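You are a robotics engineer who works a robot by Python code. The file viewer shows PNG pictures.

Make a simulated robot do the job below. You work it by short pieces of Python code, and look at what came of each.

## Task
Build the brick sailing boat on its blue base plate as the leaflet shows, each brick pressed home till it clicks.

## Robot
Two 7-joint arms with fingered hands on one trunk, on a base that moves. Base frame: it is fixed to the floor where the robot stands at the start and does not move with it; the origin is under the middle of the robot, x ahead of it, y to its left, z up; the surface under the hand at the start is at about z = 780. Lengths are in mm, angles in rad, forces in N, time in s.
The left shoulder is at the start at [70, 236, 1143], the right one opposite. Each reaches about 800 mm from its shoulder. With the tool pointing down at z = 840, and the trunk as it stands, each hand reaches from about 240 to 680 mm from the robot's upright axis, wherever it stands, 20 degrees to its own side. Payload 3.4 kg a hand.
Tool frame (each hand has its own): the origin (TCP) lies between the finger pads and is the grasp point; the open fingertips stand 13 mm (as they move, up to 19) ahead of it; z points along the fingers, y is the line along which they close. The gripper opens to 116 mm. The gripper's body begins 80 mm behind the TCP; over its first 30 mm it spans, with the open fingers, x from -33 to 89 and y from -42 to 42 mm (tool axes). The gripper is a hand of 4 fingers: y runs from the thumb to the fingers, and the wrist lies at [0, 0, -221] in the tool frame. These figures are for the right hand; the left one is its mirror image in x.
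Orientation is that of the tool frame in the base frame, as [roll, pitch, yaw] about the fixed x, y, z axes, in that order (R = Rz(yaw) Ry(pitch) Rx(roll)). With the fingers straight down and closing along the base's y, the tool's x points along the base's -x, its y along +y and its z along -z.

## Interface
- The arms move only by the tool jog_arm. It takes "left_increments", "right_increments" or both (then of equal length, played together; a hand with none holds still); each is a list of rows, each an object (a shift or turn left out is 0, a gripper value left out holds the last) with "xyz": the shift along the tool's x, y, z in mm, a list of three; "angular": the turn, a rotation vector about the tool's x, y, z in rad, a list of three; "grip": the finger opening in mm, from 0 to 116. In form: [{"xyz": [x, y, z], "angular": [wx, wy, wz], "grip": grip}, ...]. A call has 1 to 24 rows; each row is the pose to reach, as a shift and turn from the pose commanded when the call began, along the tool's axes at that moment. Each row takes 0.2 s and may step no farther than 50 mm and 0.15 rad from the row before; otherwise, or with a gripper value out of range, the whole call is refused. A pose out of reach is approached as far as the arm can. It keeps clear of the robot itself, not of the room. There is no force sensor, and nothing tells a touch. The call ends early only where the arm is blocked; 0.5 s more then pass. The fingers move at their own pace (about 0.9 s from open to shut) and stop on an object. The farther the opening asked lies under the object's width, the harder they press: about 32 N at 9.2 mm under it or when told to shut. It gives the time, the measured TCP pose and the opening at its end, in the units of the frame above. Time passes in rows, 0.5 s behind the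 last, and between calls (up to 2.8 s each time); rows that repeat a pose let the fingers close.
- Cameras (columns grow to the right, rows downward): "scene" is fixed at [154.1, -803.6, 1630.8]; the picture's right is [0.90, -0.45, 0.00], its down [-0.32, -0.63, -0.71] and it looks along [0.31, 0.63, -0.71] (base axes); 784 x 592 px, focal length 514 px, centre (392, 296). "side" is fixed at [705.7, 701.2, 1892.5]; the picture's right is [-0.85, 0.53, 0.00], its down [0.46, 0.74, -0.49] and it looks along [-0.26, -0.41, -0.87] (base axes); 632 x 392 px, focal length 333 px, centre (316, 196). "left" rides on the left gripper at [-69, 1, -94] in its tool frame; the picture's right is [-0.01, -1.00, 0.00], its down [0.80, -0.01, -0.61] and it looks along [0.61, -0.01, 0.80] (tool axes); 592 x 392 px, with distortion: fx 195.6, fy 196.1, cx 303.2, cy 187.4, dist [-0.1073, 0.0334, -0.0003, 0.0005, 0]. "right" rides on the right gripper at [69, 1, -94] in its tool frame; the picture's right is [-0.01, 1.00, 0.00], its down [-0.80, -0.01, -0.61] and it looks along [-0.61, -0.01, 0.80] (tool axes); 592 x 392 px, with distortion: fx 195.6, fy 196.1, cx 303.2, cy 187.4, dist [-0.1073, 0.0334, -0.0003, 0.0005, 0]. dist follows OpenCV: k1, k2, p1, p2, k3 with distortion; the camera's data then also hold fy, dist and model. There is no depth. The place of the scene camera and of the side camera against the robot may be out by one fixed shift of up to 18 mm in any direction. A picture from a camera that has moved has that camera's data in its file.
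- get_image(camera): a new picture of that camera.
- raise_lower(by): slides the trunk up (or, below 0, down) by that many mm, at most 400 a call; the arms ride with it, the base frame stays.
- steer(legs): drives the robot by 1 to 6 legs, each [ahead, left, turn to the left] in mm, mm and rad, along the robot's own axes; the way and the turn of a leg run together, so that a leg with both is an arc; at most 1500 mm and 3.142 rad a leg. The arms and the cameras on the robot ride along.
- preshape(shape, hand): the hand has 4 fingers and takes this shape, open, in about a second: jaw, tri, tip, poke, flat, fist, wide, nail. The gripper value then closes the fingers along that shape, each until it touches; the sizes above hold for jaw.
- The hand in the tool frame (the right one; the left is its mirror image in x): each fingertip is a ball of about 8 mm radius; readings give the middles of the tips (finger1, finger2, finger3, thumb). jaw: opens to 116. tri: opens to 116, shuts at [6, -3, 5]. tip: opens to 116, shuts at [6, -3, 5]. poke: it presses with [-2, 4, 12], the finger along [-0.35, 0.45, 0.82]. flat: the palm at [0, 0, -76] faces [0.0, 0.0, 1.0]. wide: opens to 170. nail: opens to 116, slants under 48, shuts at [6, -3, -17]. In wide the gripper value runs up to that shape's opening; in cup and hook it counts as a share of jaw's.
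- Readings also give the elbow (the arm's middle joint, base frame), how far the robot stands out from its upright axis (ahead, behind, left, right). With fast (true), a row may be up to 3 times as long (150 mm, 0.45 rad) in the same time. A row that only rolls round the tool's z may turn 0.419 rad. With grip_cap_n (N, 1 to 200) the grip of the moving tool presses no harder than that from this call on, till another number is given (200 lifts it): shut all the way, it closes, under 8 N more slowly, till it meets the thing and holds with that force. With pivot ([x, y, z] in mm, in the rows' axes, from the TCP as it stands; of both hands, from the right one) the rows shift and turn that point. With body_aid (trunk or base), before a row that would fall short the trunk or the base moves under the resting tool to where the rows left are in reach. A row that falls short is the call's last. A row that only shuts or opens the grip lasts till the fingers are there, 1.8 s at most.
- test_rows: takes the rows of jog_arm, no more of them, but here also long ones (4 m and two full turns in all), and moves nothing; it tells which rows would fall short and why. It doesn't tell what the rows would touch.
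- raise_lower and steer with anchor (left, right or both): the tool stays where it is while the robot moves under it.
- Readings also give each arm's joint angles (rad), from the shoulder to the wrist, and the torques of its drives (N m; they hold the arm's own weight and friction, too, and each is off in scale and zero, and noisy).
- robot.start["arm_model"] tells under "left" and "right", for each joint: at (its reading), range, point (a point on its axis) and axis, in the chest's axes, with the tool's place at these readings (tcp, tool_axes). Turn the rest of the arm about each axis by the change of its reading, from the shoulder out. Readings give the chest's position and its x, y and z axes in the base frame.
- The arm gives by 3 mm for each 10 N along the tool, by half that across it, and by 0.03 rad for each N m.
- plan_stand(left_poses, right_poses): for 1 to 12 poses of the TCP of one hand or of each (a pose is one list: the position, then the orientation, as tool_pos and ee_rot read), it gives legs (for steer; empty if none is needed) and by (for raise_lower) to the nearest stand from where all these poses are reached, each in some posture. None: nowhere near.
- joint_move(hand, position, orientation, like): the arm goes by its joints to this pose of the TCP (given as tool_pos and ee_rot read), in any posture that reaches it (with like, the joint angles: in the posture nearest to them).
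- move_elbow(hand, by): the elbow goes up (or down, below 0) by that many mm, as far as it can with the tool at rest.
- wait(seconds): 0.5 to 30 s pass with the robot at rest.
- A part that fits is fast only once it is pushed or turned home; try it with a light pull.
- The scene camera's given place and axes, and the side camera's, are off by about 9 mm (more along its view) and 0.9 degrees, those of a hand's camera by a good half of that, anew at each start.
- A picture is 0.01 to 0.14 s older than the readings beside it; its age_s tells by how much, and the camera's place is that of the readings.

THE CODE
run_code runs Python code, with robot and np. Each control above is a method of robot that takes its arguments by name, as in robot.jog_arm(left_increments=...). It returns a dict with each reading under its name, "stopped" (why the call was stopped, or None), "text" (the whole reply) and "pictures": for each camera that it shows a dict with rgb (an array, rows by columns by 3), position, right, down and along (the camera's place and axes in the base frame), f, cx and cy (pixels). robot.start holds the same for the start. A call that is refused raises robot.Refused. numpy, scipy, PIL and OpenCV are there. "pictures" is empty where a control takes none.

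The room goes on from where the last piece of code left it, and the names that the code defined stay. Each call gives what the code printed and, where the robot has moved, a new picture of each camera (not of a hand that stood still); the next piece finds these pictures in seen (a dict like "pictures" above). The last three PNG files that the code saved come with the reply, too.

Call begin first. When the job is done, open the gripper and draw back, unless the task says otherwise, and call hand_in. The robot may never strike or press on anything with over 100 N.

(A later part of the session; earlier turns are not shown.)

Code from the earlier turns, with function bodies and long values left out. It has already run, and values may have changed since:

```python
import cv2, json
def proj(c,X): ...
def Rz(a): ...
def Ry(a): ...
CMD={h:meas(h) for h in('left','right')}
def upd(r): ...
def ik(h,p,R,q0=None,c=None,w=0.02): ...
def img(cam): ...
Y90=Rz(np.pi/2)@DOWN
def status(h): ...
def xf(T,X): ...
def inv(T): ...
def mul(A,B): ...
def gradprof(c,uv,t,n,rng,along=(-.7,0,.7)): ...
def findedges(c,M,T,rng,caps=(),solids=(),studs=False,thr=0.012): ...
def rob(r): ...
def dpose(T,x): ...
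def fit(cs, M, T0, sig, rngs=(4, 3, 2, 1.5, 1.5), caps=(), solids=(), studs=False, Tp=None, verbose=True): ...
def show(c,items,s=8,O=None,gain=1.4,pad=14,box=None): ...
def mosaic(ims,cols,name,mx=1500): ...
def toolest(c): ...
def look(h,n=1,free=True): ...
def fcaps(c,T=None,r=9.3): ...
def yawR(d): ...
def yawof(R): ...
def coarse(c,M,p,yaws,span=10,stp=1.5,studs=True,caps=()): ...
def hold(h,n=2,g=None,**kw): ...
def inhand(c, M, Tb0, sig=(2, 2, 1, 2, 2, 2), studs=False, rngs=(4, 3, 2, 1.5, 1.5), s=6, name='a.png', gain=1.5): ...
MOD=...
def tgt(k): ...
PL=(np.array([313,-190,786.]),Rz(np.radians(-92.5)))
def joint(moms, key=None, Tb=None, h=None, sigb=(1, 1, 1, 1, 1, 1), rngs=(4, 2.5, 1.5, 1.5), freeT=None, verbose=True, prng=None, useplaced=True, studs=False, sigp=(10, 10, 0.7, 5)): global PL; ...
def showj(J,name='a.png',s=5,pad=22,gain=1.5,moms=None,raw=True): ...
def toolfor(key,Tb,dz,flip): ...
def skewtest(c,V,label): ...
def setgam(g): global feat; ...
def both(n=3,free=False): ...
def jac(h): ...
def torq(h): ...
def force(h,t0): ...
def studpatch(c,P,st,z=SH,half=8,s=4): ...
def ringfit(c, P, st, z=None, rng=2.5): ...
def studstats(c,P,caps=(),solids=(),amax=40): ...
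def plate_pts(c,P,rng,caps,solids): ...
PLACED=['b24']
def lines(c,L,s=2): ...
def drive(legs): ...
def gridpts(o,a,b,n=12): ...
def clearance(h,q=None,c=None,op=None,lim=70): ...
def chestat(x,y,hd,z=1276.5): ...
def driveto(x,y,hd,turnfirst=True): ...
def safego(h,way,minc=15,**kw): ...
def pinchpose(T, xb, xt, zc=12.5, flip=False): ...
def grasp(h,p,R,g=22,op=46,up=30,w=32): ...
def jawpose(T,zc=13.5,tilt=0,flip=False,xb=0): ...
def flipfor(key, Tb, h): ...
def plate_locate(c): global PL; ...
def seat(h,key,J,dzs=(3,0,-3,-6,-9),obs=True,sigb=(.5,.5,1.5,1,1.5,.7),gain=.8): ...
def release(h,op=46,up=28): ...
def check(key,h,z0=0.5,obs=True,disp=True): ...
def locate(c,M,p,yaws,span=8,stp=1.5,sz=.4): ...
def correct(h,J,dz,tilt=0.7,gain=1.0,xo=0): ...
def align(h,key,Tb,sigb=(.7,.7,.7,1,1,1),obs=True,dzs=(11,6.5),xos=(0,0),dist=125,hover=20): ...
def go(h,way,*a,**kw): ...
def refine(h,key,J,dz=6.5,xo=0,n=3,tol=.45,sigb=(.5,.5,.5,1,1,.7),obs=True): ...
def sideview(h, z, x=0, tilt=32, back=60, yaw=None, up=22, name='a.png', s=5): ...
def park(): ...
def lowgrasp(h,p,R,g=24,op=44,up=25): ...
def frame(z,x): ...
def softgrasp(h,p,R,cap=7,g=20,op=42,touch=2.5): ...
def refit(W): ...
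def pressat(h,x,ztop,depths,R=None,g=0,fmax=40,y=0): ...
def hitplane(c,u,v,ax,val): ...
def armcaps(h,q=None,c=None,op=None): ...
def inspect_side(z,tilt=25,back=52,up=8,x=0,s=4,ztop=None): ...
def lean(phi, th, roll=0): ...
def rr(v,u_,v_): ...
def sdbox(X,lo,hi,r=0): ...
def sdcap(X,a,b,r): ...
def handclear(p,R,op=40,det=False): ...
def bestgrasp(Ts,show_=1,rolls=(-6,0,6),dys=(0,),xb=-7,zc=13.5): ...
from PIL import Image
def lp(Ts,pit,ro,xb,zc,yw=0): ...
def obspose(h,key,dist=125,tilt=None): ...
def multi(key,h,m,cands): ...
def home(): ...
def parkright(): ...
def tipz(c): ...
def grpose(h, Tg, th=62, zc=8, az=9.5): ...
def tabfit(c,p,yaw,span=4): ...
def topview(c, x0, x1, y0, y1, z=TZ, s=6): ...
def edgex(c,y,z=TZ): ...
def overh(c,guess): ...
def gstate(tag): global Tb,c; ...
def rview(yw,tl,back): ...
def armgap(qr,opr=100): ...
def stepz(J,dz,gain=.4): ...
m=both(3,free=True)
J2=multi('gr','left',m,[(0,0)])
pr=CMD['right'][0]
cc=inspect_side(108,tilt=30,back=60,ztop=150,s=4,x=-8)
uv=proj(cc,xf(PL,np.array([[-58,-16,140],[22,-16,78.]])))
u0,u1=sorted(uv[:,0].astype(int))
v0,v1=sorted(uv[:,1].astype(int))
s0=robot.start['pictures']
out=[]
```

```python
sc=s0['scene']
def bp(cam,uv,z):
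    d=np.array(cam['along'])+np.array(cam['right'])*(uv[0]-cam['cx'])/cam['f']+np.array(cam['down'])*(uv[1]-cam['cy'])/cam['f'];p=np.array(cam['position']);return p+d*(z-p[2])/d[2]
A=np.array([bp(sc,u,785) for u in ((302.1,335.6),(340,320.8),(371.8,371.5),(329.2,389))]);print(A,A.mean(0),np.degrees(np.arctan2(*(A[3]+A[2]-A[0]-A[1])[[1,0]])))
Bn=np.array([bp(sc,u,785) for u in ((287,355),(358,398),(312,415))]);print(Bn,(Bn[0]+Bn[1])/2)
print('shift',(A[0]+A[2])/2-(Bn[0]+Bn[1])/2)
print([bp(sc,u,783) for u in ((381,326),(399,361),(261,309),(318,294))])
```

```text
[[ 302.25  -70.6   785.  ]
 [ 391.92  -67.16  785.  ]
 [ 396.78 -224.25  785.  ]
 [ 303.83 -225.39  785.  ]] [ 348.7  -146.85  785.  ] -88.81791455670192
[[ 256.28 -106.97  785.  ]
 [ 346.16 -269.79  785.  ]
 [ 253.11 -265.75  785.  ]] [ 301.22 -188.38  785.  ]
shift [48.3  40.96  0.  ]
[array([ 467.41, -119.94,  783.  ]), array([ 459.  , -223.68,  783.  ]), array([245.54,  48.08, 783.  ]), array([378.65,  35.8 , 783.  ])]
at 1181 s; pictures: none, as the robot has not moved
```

```python
def dragpose(P,z):
    R=P[1]@np.diag([1.,-1,-1])@Ry(np.radians(-25));return xf(P,[63,0,z])-R@[19,0,5],R
p,R=dragpose(PL,10);print(p,R[:,2],xf(inv(PL),xf((p,R),np.array([[19,29,5],[-19,29,5],[-57,0,-98],[-33,0,-76],[92,0,-78.]]))))
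PT=(np.array([361.,-146,PL[0][2]]),Rz(np.radians(-89.5)));p2,R2=dragpose(PT,10)
q,e,m_=ik('right',p2,R2,w=.002);print(e,m_,clearance('right',q,op=42))
ok=safego('left',[([320,-20,1020],yawR(100),60)]) and safego('right',[(p+[0,-90,110],R,60),(p+[0,-25,55],R,60),(p+[0,0,22],R,48)],step=20)
m=both(3,free=True);J=joint([m],prng=6);print(xf(inv(PL),xf(J['TT'][0,'right'],np.array(m['right']['tips']))))
Image.fromarray(cv2.resize(m['right']['rgb'],None,fx=2.4,fy=2.4,interpolation=cv2.INTER_CUBIC)).save('a.png')
```

```text
[ 314.32 -233.3   808.19] [ 0.01  0.42 -0.91] [[ 63.   -29.    10.  ]
 [ 28.56 -29.    26.06]
 [ 37.65   0.   135.47]
 [ 50.1   -0.   105.39]
 [164.24   0.    54.37]]
1.653218782284105e-06 0.8521484259747774 {}
left t 1182.2 pos [ 323.8  -15.1 1020.5] err [3.8 4.9 0.5] rerr [ 0.01 -0.03 -0.1 ] open 59.4 q [ 1.55  0.96 -1.79  2.18  1.42 -1.38 -1.74] chest z 1312.7
  clear {} elbow [195.8, 255.2, 1301.9]
right t 1187.6 pos [ 316.  -231.2  831.6] err [1.68 2.1  1.41] rerr [-0.19  0.03  0.12] open 47.3 q [ 0.47  0.63 -1.15  1.74 -2.19  1.04  0.92] chest z 1312.8
  clear {} elbow [138.8, -564.6, 1106.2]
0rP:57/0.34 0rS:515/0.38 0lP:95/0.05 0lS:403/0.22
 plate [ 315.39 -186.16  785.31] -91.11
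[[ 61.65 -30.74  33.54]
 [ 26.78 -30.14  49.36]
 [ 27.11  33.46  49.12]
 [ 62.51  32.26  33.5 ]]
at 1188 s; pictures: scene, right, left, side, a.png
```

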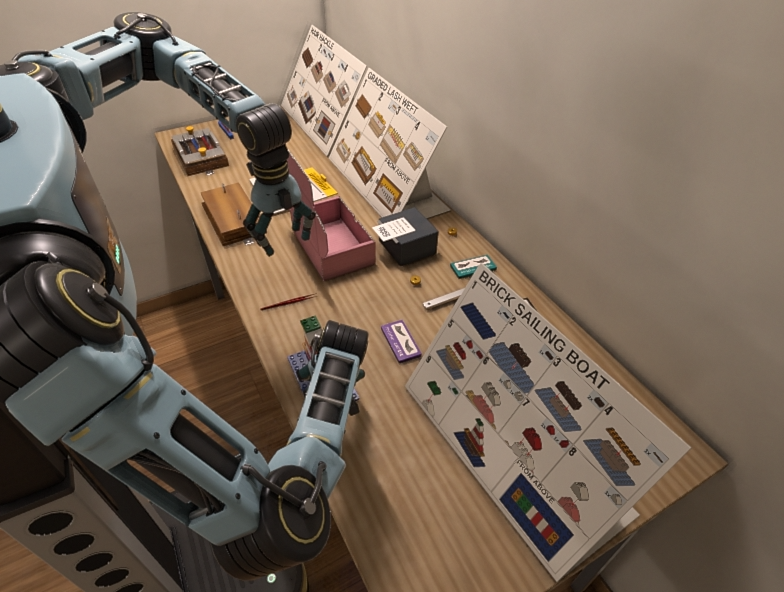

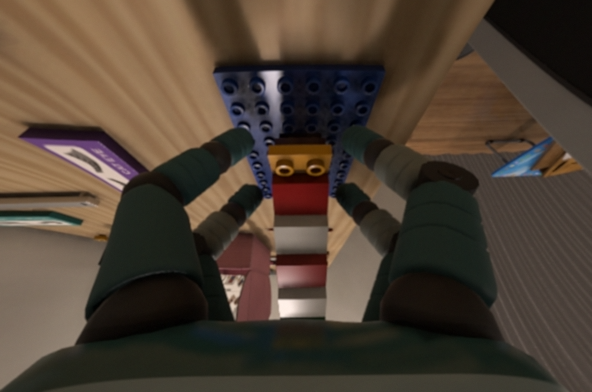

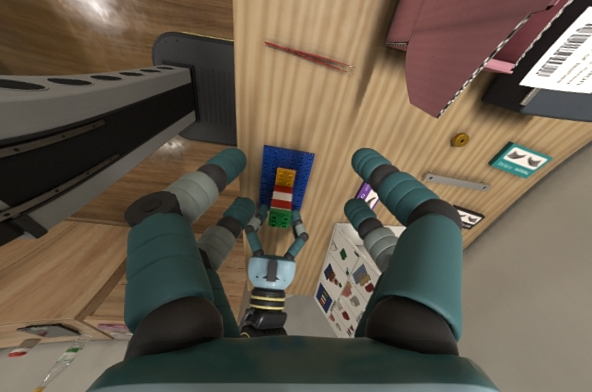

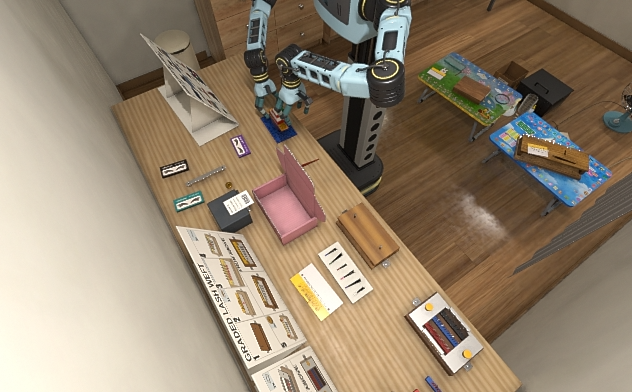

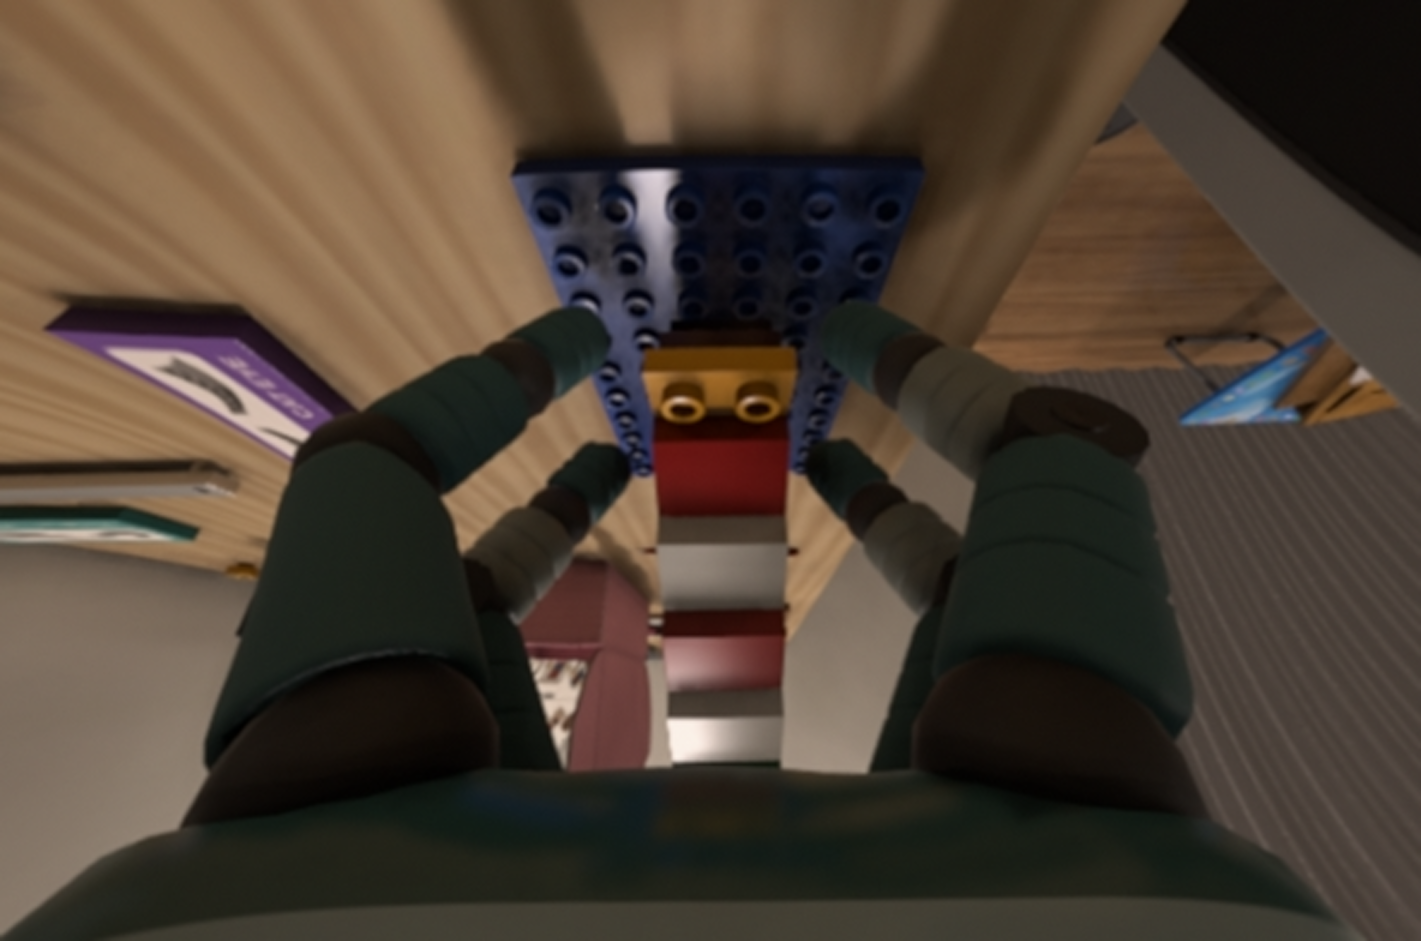

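```python
def dragpose(P,z):
    R=P[1]@np.diag([1.,-1,-1])@Ry(np.radians(-25));return xf(P,[66.5,0,z])-R@[19,0,5],R
h='right';P0_=PL
go(h,[(*dragpose(P0_,18),44)],quiet=True,step=5);look(h);go(h,[dragpose(P0_,15)],quiet=True,step=2);look(h);t0=torq(h)
for z in (13,11.5,10,9,8,7):
    r=go(h,[dragpose(P0_,z)],quiet=True,step=1.5);c=look(h,1,False);F=force(h,t0);print(z,xf(inv(P0_),xf(c['T'],np.array(c['tips'])))[[0,3]].round(1).tolist(),F)
    if F[2]>2.5 or r['stopped']: break
zd=z
for f in (.3,.65,1.):
    Pf=(P0_[0]+f*(np.r_[PT[0][:2],P0_[0][2]]-P0_[0]),Rz(np.radians(-91.1+1.6*f)))
    r=go(h,[dragpose(Pf,zd)],quiet=True,step=3);m=both(2);PL=(Pf[0]-[1,1,0],Pf[1]);J=joint([m],prng=8)
    tt=xf(inv(PL),xf(J['TT'][0,h],np.array(m[h]['tips'])));print(f,tt.round(1).tolist(),force(h,t0),m[h]['T'][0]-CMD[h][0])
    if r['stopped'] or abs(tt[1,1])<24 or abs(tt[2,1])<24 or np.linalg.norm(PL[0]-Pf[0])>9: break
Image.fromarray(cv2.resize(m['right']['rgb'],None,fx=2.4,fy=2.4,interpolation=cv2.INTER_CUBIC)).save('a.png')
```

```text
13 [[67.7, -30.6, 13.5], [67.4, 29.3, 13.0]] [ 1.62  2.47 -3.22]
11.5 [[67.0, -30.1, 11.4], [66.5, 29.8, 10.8]] [-0.18  0.13  0.06]
10 [[67.1, -29.1, 10.6], [66.2, 31.2, 10.6]] [-0.06  0.67  1.68]
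9 [[67.0, -29.1, 10.3], [65.7, 29.8, 11.0]] [-0.11  0.74  2.4 ]
8 [[66.6, -30.2, 11.3], [66.1, 30.0, 11.1]] [2.25 4.   3.74]
0rP:28/0.20 0rS:379/0.37 0lP:69/0.05 0lS:1253/0.20
 plate [ 324.43 -178.21  785.71] -90.95
0.3 [[64.1, -27.3, 10.2], [30.6, -25.7, 26.7], [31.4, 34.0, 26.3], [65.0, 32.4, 9.9]] [-5.64 -2.62  9.9 ] [-1.74 -2.44  2.65]
0rP:22/0.18 0rS:303/0.26 0lP:68/0.06 0lS:1151/0.36
 plate [ 340.21 -164.59  785.67] -89.82
0.65 [[64.6, -26.2, 9.3], [30.7, -25.3, 26.1], [32.0, 34.3, 25.7], [66.1, 32.2, 10.1]] [-5.6  -5.67 11.35] [-1.15 -2.74  2.32]
0rP:29/0.22 0rS:384/0.32 0lP:68/0.06 0lS:1117/0.34
 plate [ 357.25 -150.58  785.75] -88.67
1.0 [[63.8, -27.4, 9.3], [29.6, -25.5, 25.8], [31.1, 34.2, 25.6], [65.1, 32.0, 10.0]] [-7.   -5.32 10.07] [ 0.09 -1.65  1.83]
at 1199 s; pictures: scene, right, side, a.png
```

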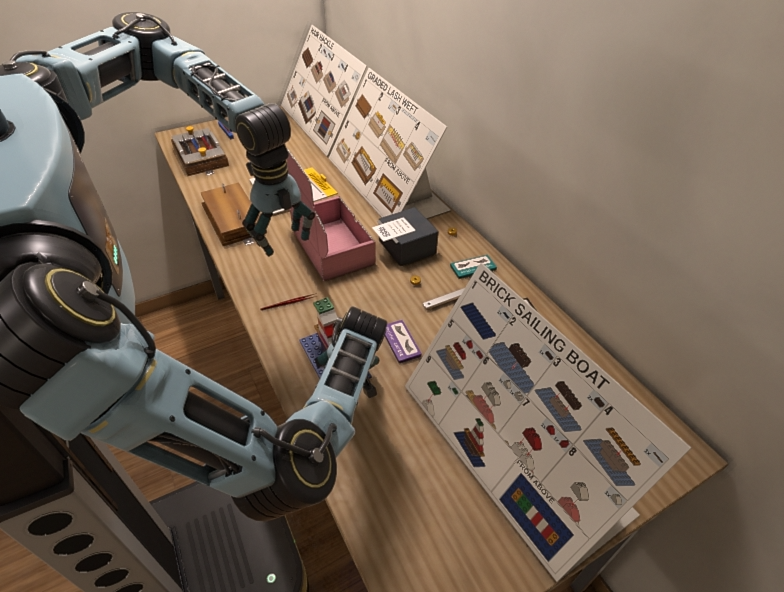

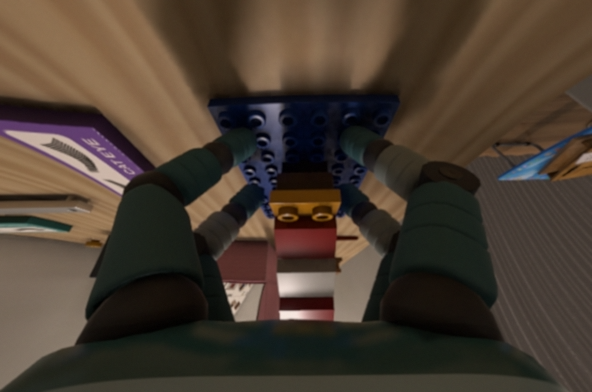

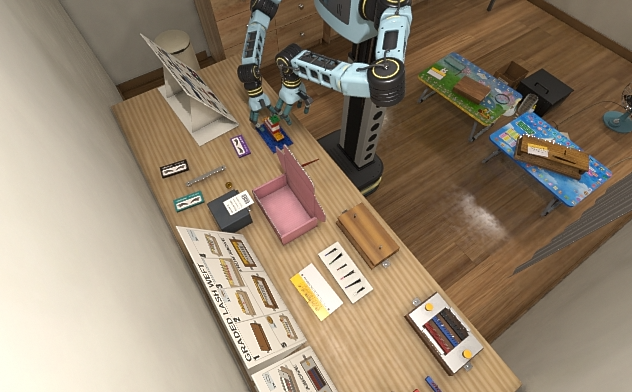

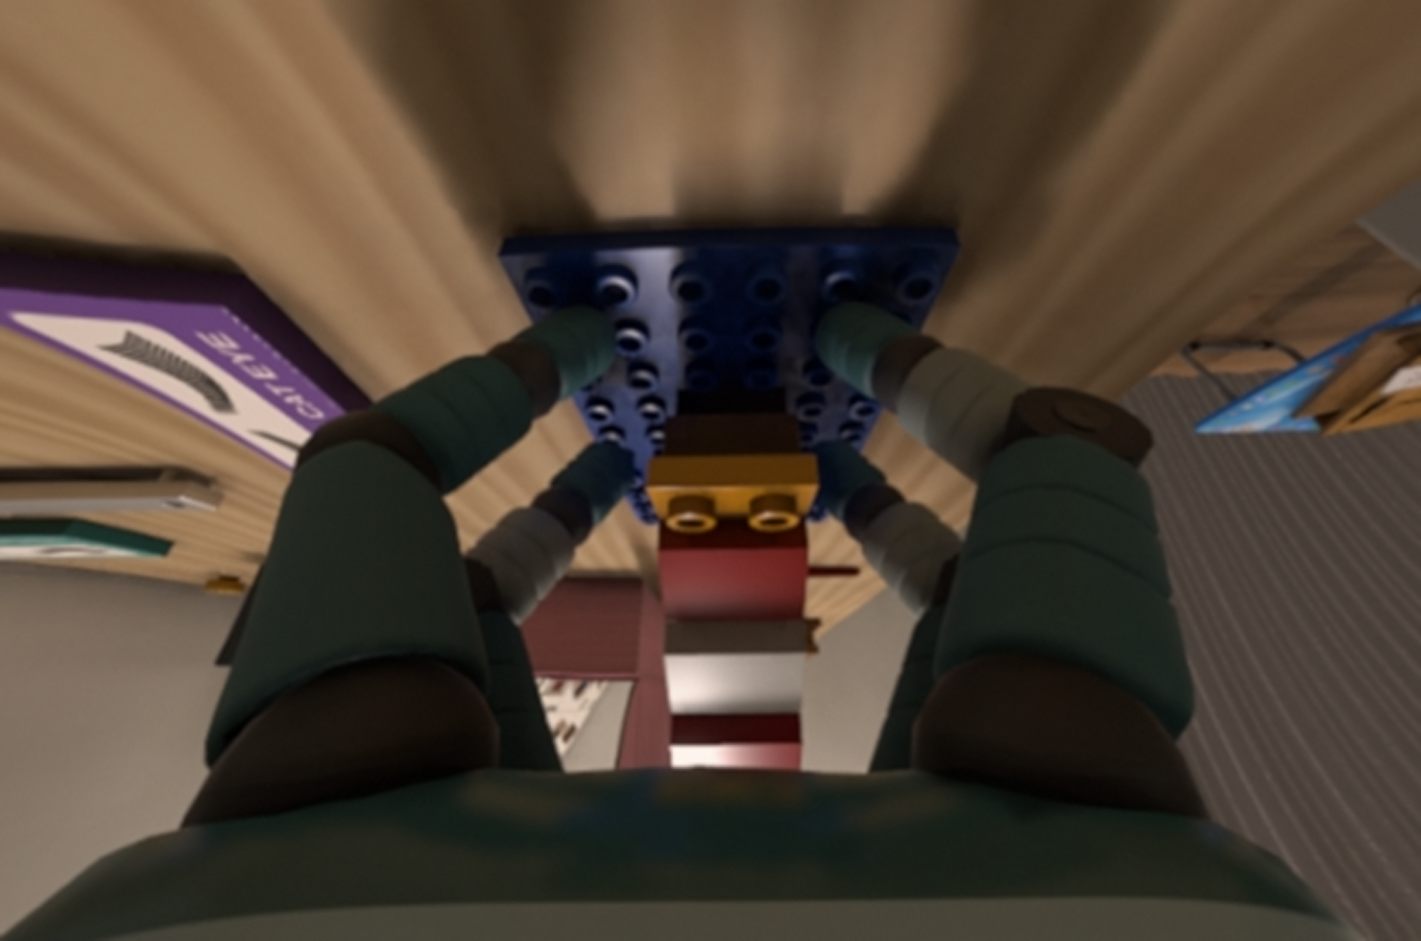

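```python
P1_=PL
go(h,[dragpose(P1_,9.5)],quiet=True,step=1.5);go(h,[dragpose(P1_,19)],quiet=True,step=2);go(h,[(None,None,70)]*2,quiet=True)
p,R=dragpose(P1_,10)
go(h,[(p+[0,-10,30],R),(p+[0,-45,70],R),(p+[-15,-130,130],R)],quiet=True,step=15)
safego('right',[([290,-460,1000],Y90,80)])
go('left',[([320,-90,1010],yawR(140),100)],quiet=True)
cc=inspect_side(100,tilt=30,back=62,ztop=150,s=4.5 if False else 4,x=-4)
a,_=show(cc,[(dict(MOD[k],studs=[]),mul(PL,tgt(k))) for k in PLACED],7,None,1.35,14);Image.fromarray(a[::-1,::-1]).save('b.png')
```

```text
right t 1207.6 pos [ 288.8 -462.5  997.6] err [-1.2 -2.5 -2.4] rerr [ 0.23 -0.09 -0.3 ] open 80.2 q [ 0.61  1.34 -0.91  2.31 -1.9   1.49  0.92] chest z 1311.0
  clear {} elbow [81.7, -687.4, 1253.5]
0lP:85/0.10 0lS:1041/0.21
 plate [ 357.75 -151.71  785.62] -88.94
at 1216 s; pictures: scene, right, left, side, a.png, b.png
```

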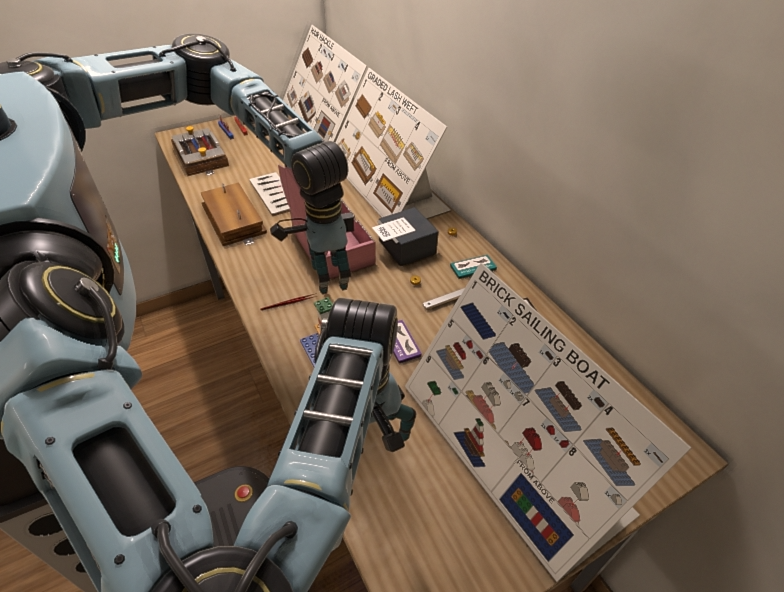

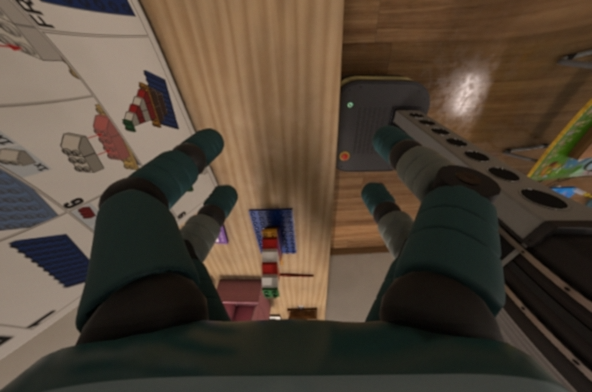

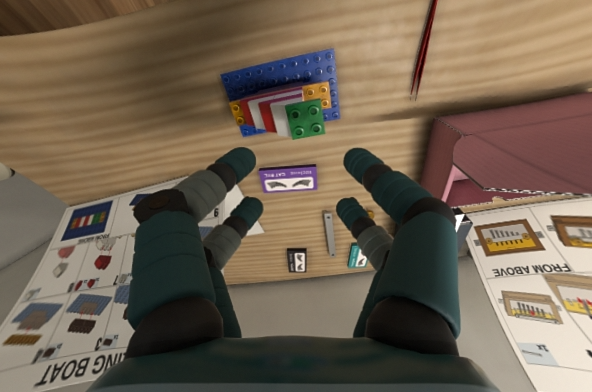

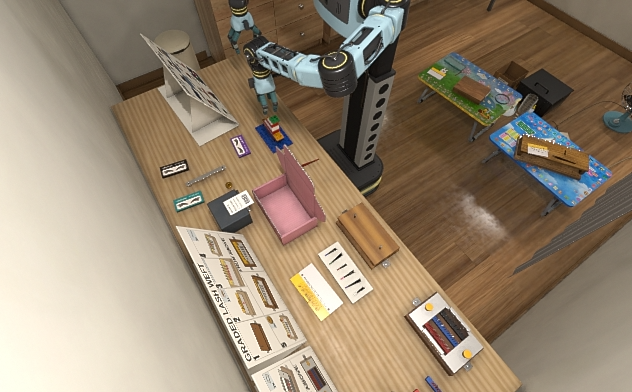

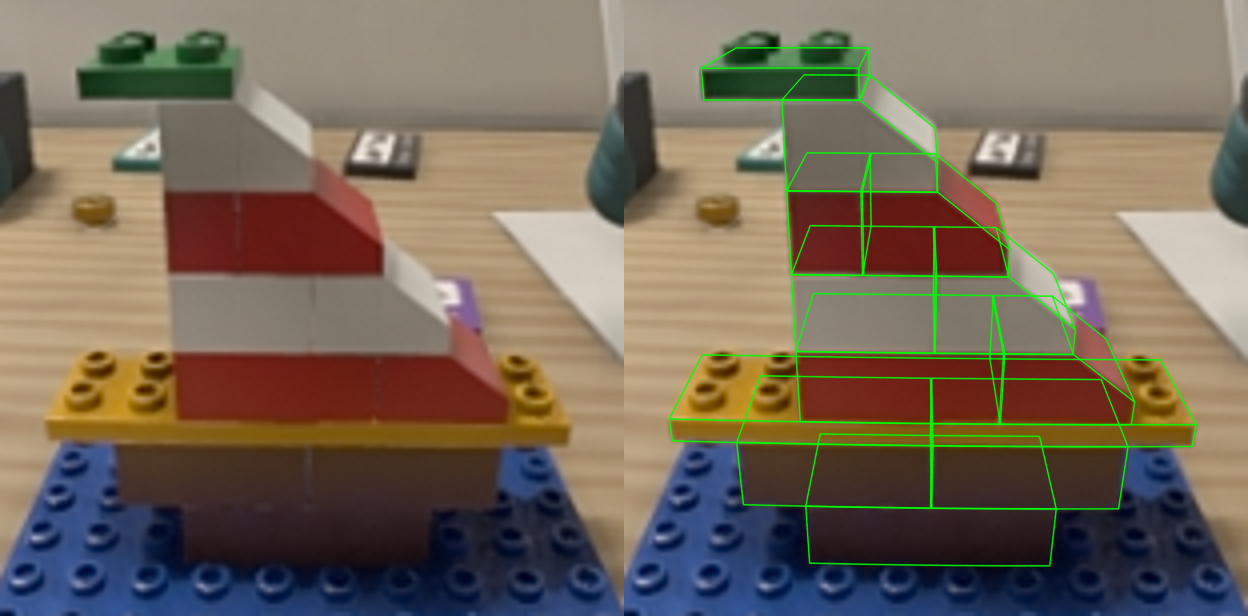

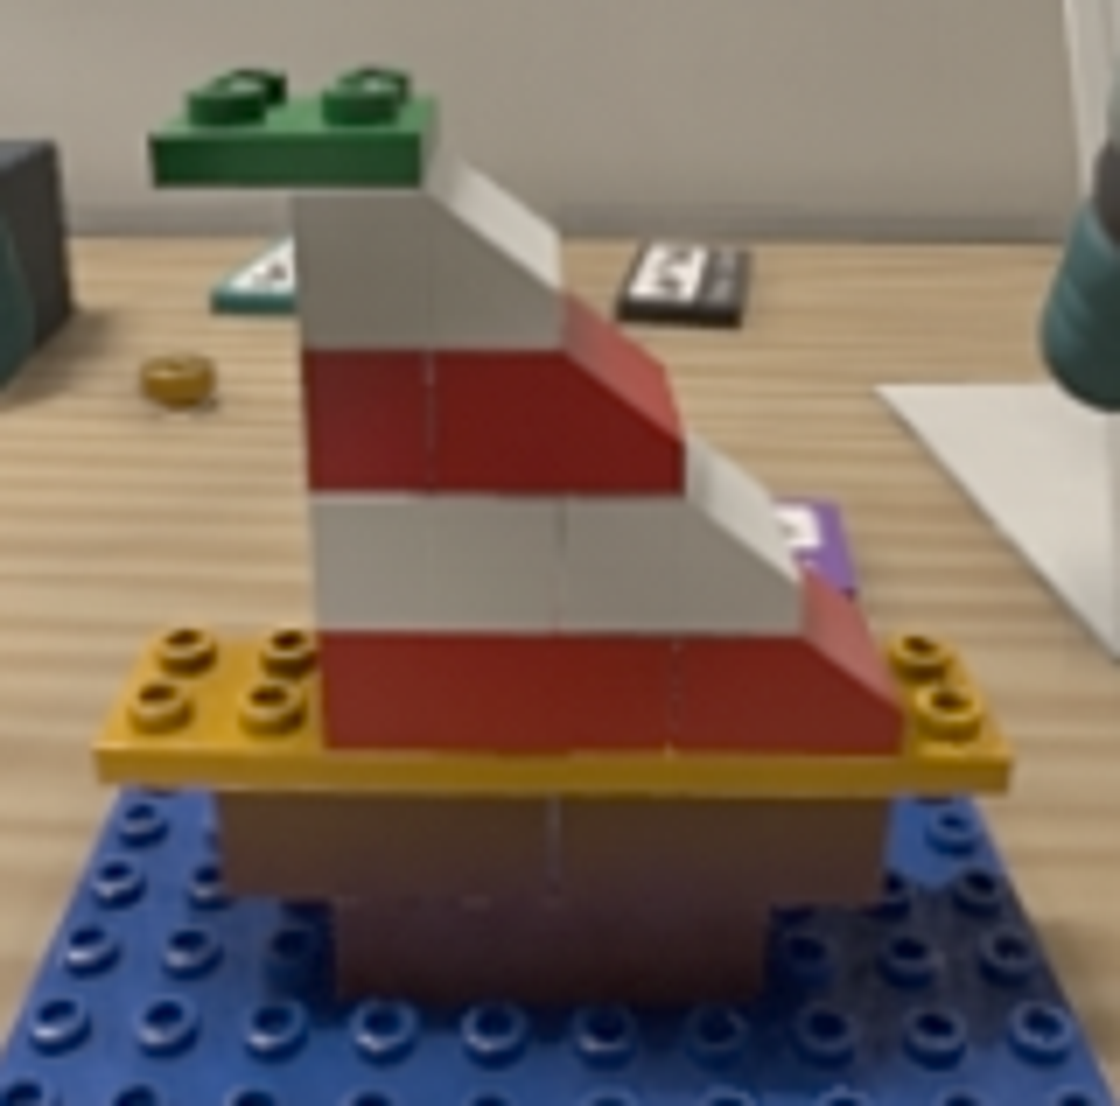

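```python
safego('left',[([320,-110,1020],yawR(140),100),([285,-60,1030],yawR(110),100)])
go('right',[(None,None,100)]*2,quiet=True)
driveto(-160,-185,0);upd(robot.wait(seconds=2))
Image.fromarray(cv2.resize(img('scene')['rgb'][240:560,250:700],None,fx=3.2,fy=3.2,interpolation=cv2.INTER_CUBIC)).save('a.png')
status('left');status('right')
```

```text
left t 1219.7 pos [ 287.1  -60.  1031.3] err [2.1 0.  1.3] rerr [ 0.16 -0.1  -0.13] open 101.6 q [ 1.61  0.83 -1.83  2.28  1.44 -1.38 -1.34] chest z 1313.0
  clear {} elbow [220.9, 233.5, 1312.8]
base [-157.8, -189.8, 0.002] chest [-154.8, -190.3, 1313.1] [415.0, 263.0, 485.0, 567.0]
left t 1225.7 pos [ 181.6  -61.8 1030.3] err [-0.1  0.   0.1] rerr [0. 0. 0.] open 101.6 q [ 1.61  0.83 -1.83  2.28  1.44 -1.38 -1.34] chest z 1313.1
right t 1225.7 pos [ 186.2 -464.   998.5] err [-0.1  0.1  0. ] rerr [0. 0. 0.] open 100.1 q [ 0.63  1.34 -0.93  2.31 -1.9   1.49  0.92] chest z 1313.1
at 1226 s; pictures: scene, right, left, side, a.png
```

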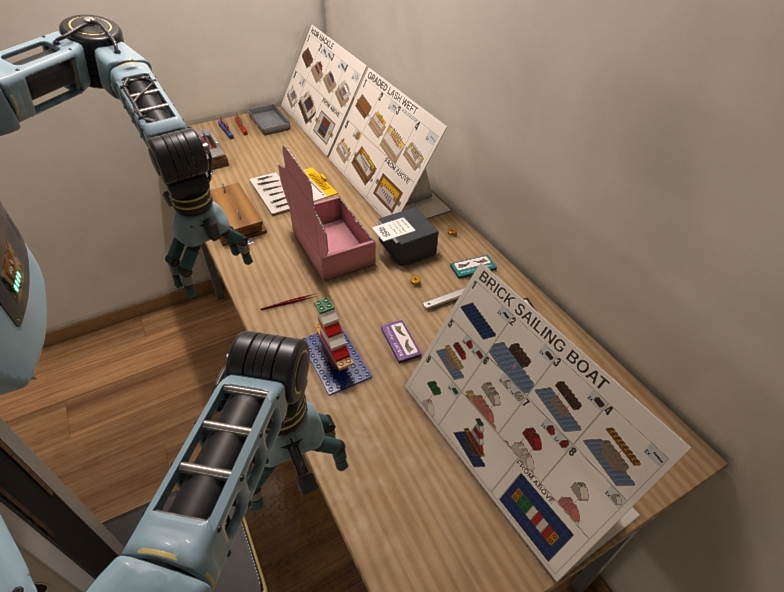

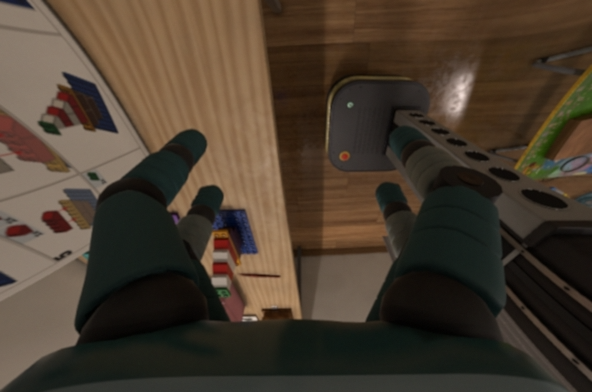

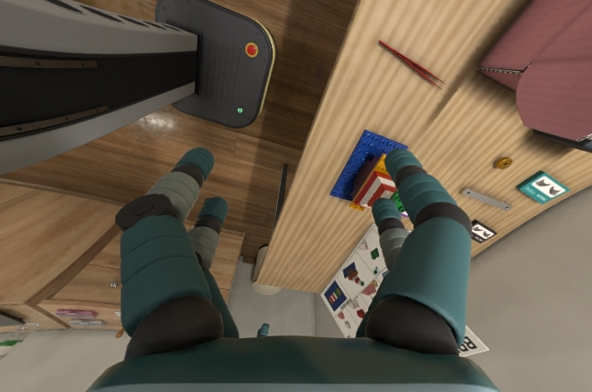

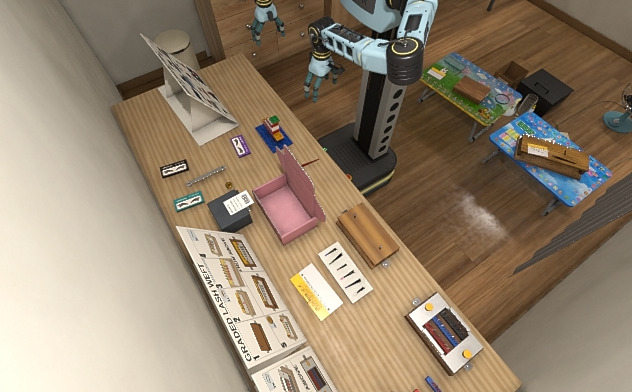

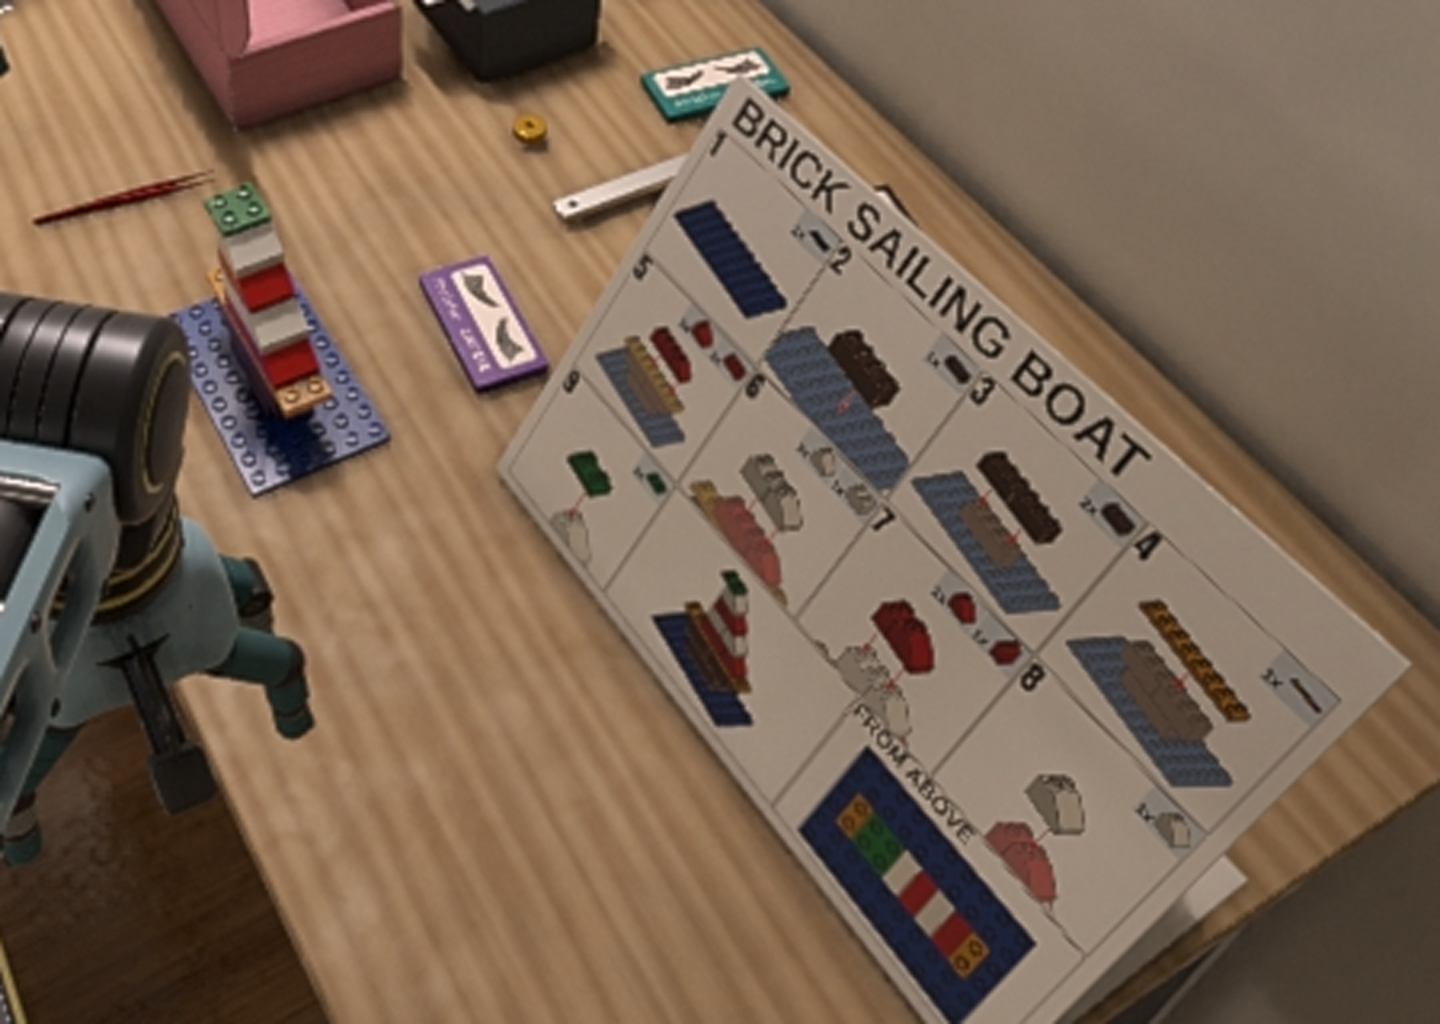

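Request:
hand_in()

```text
Handed in.
```

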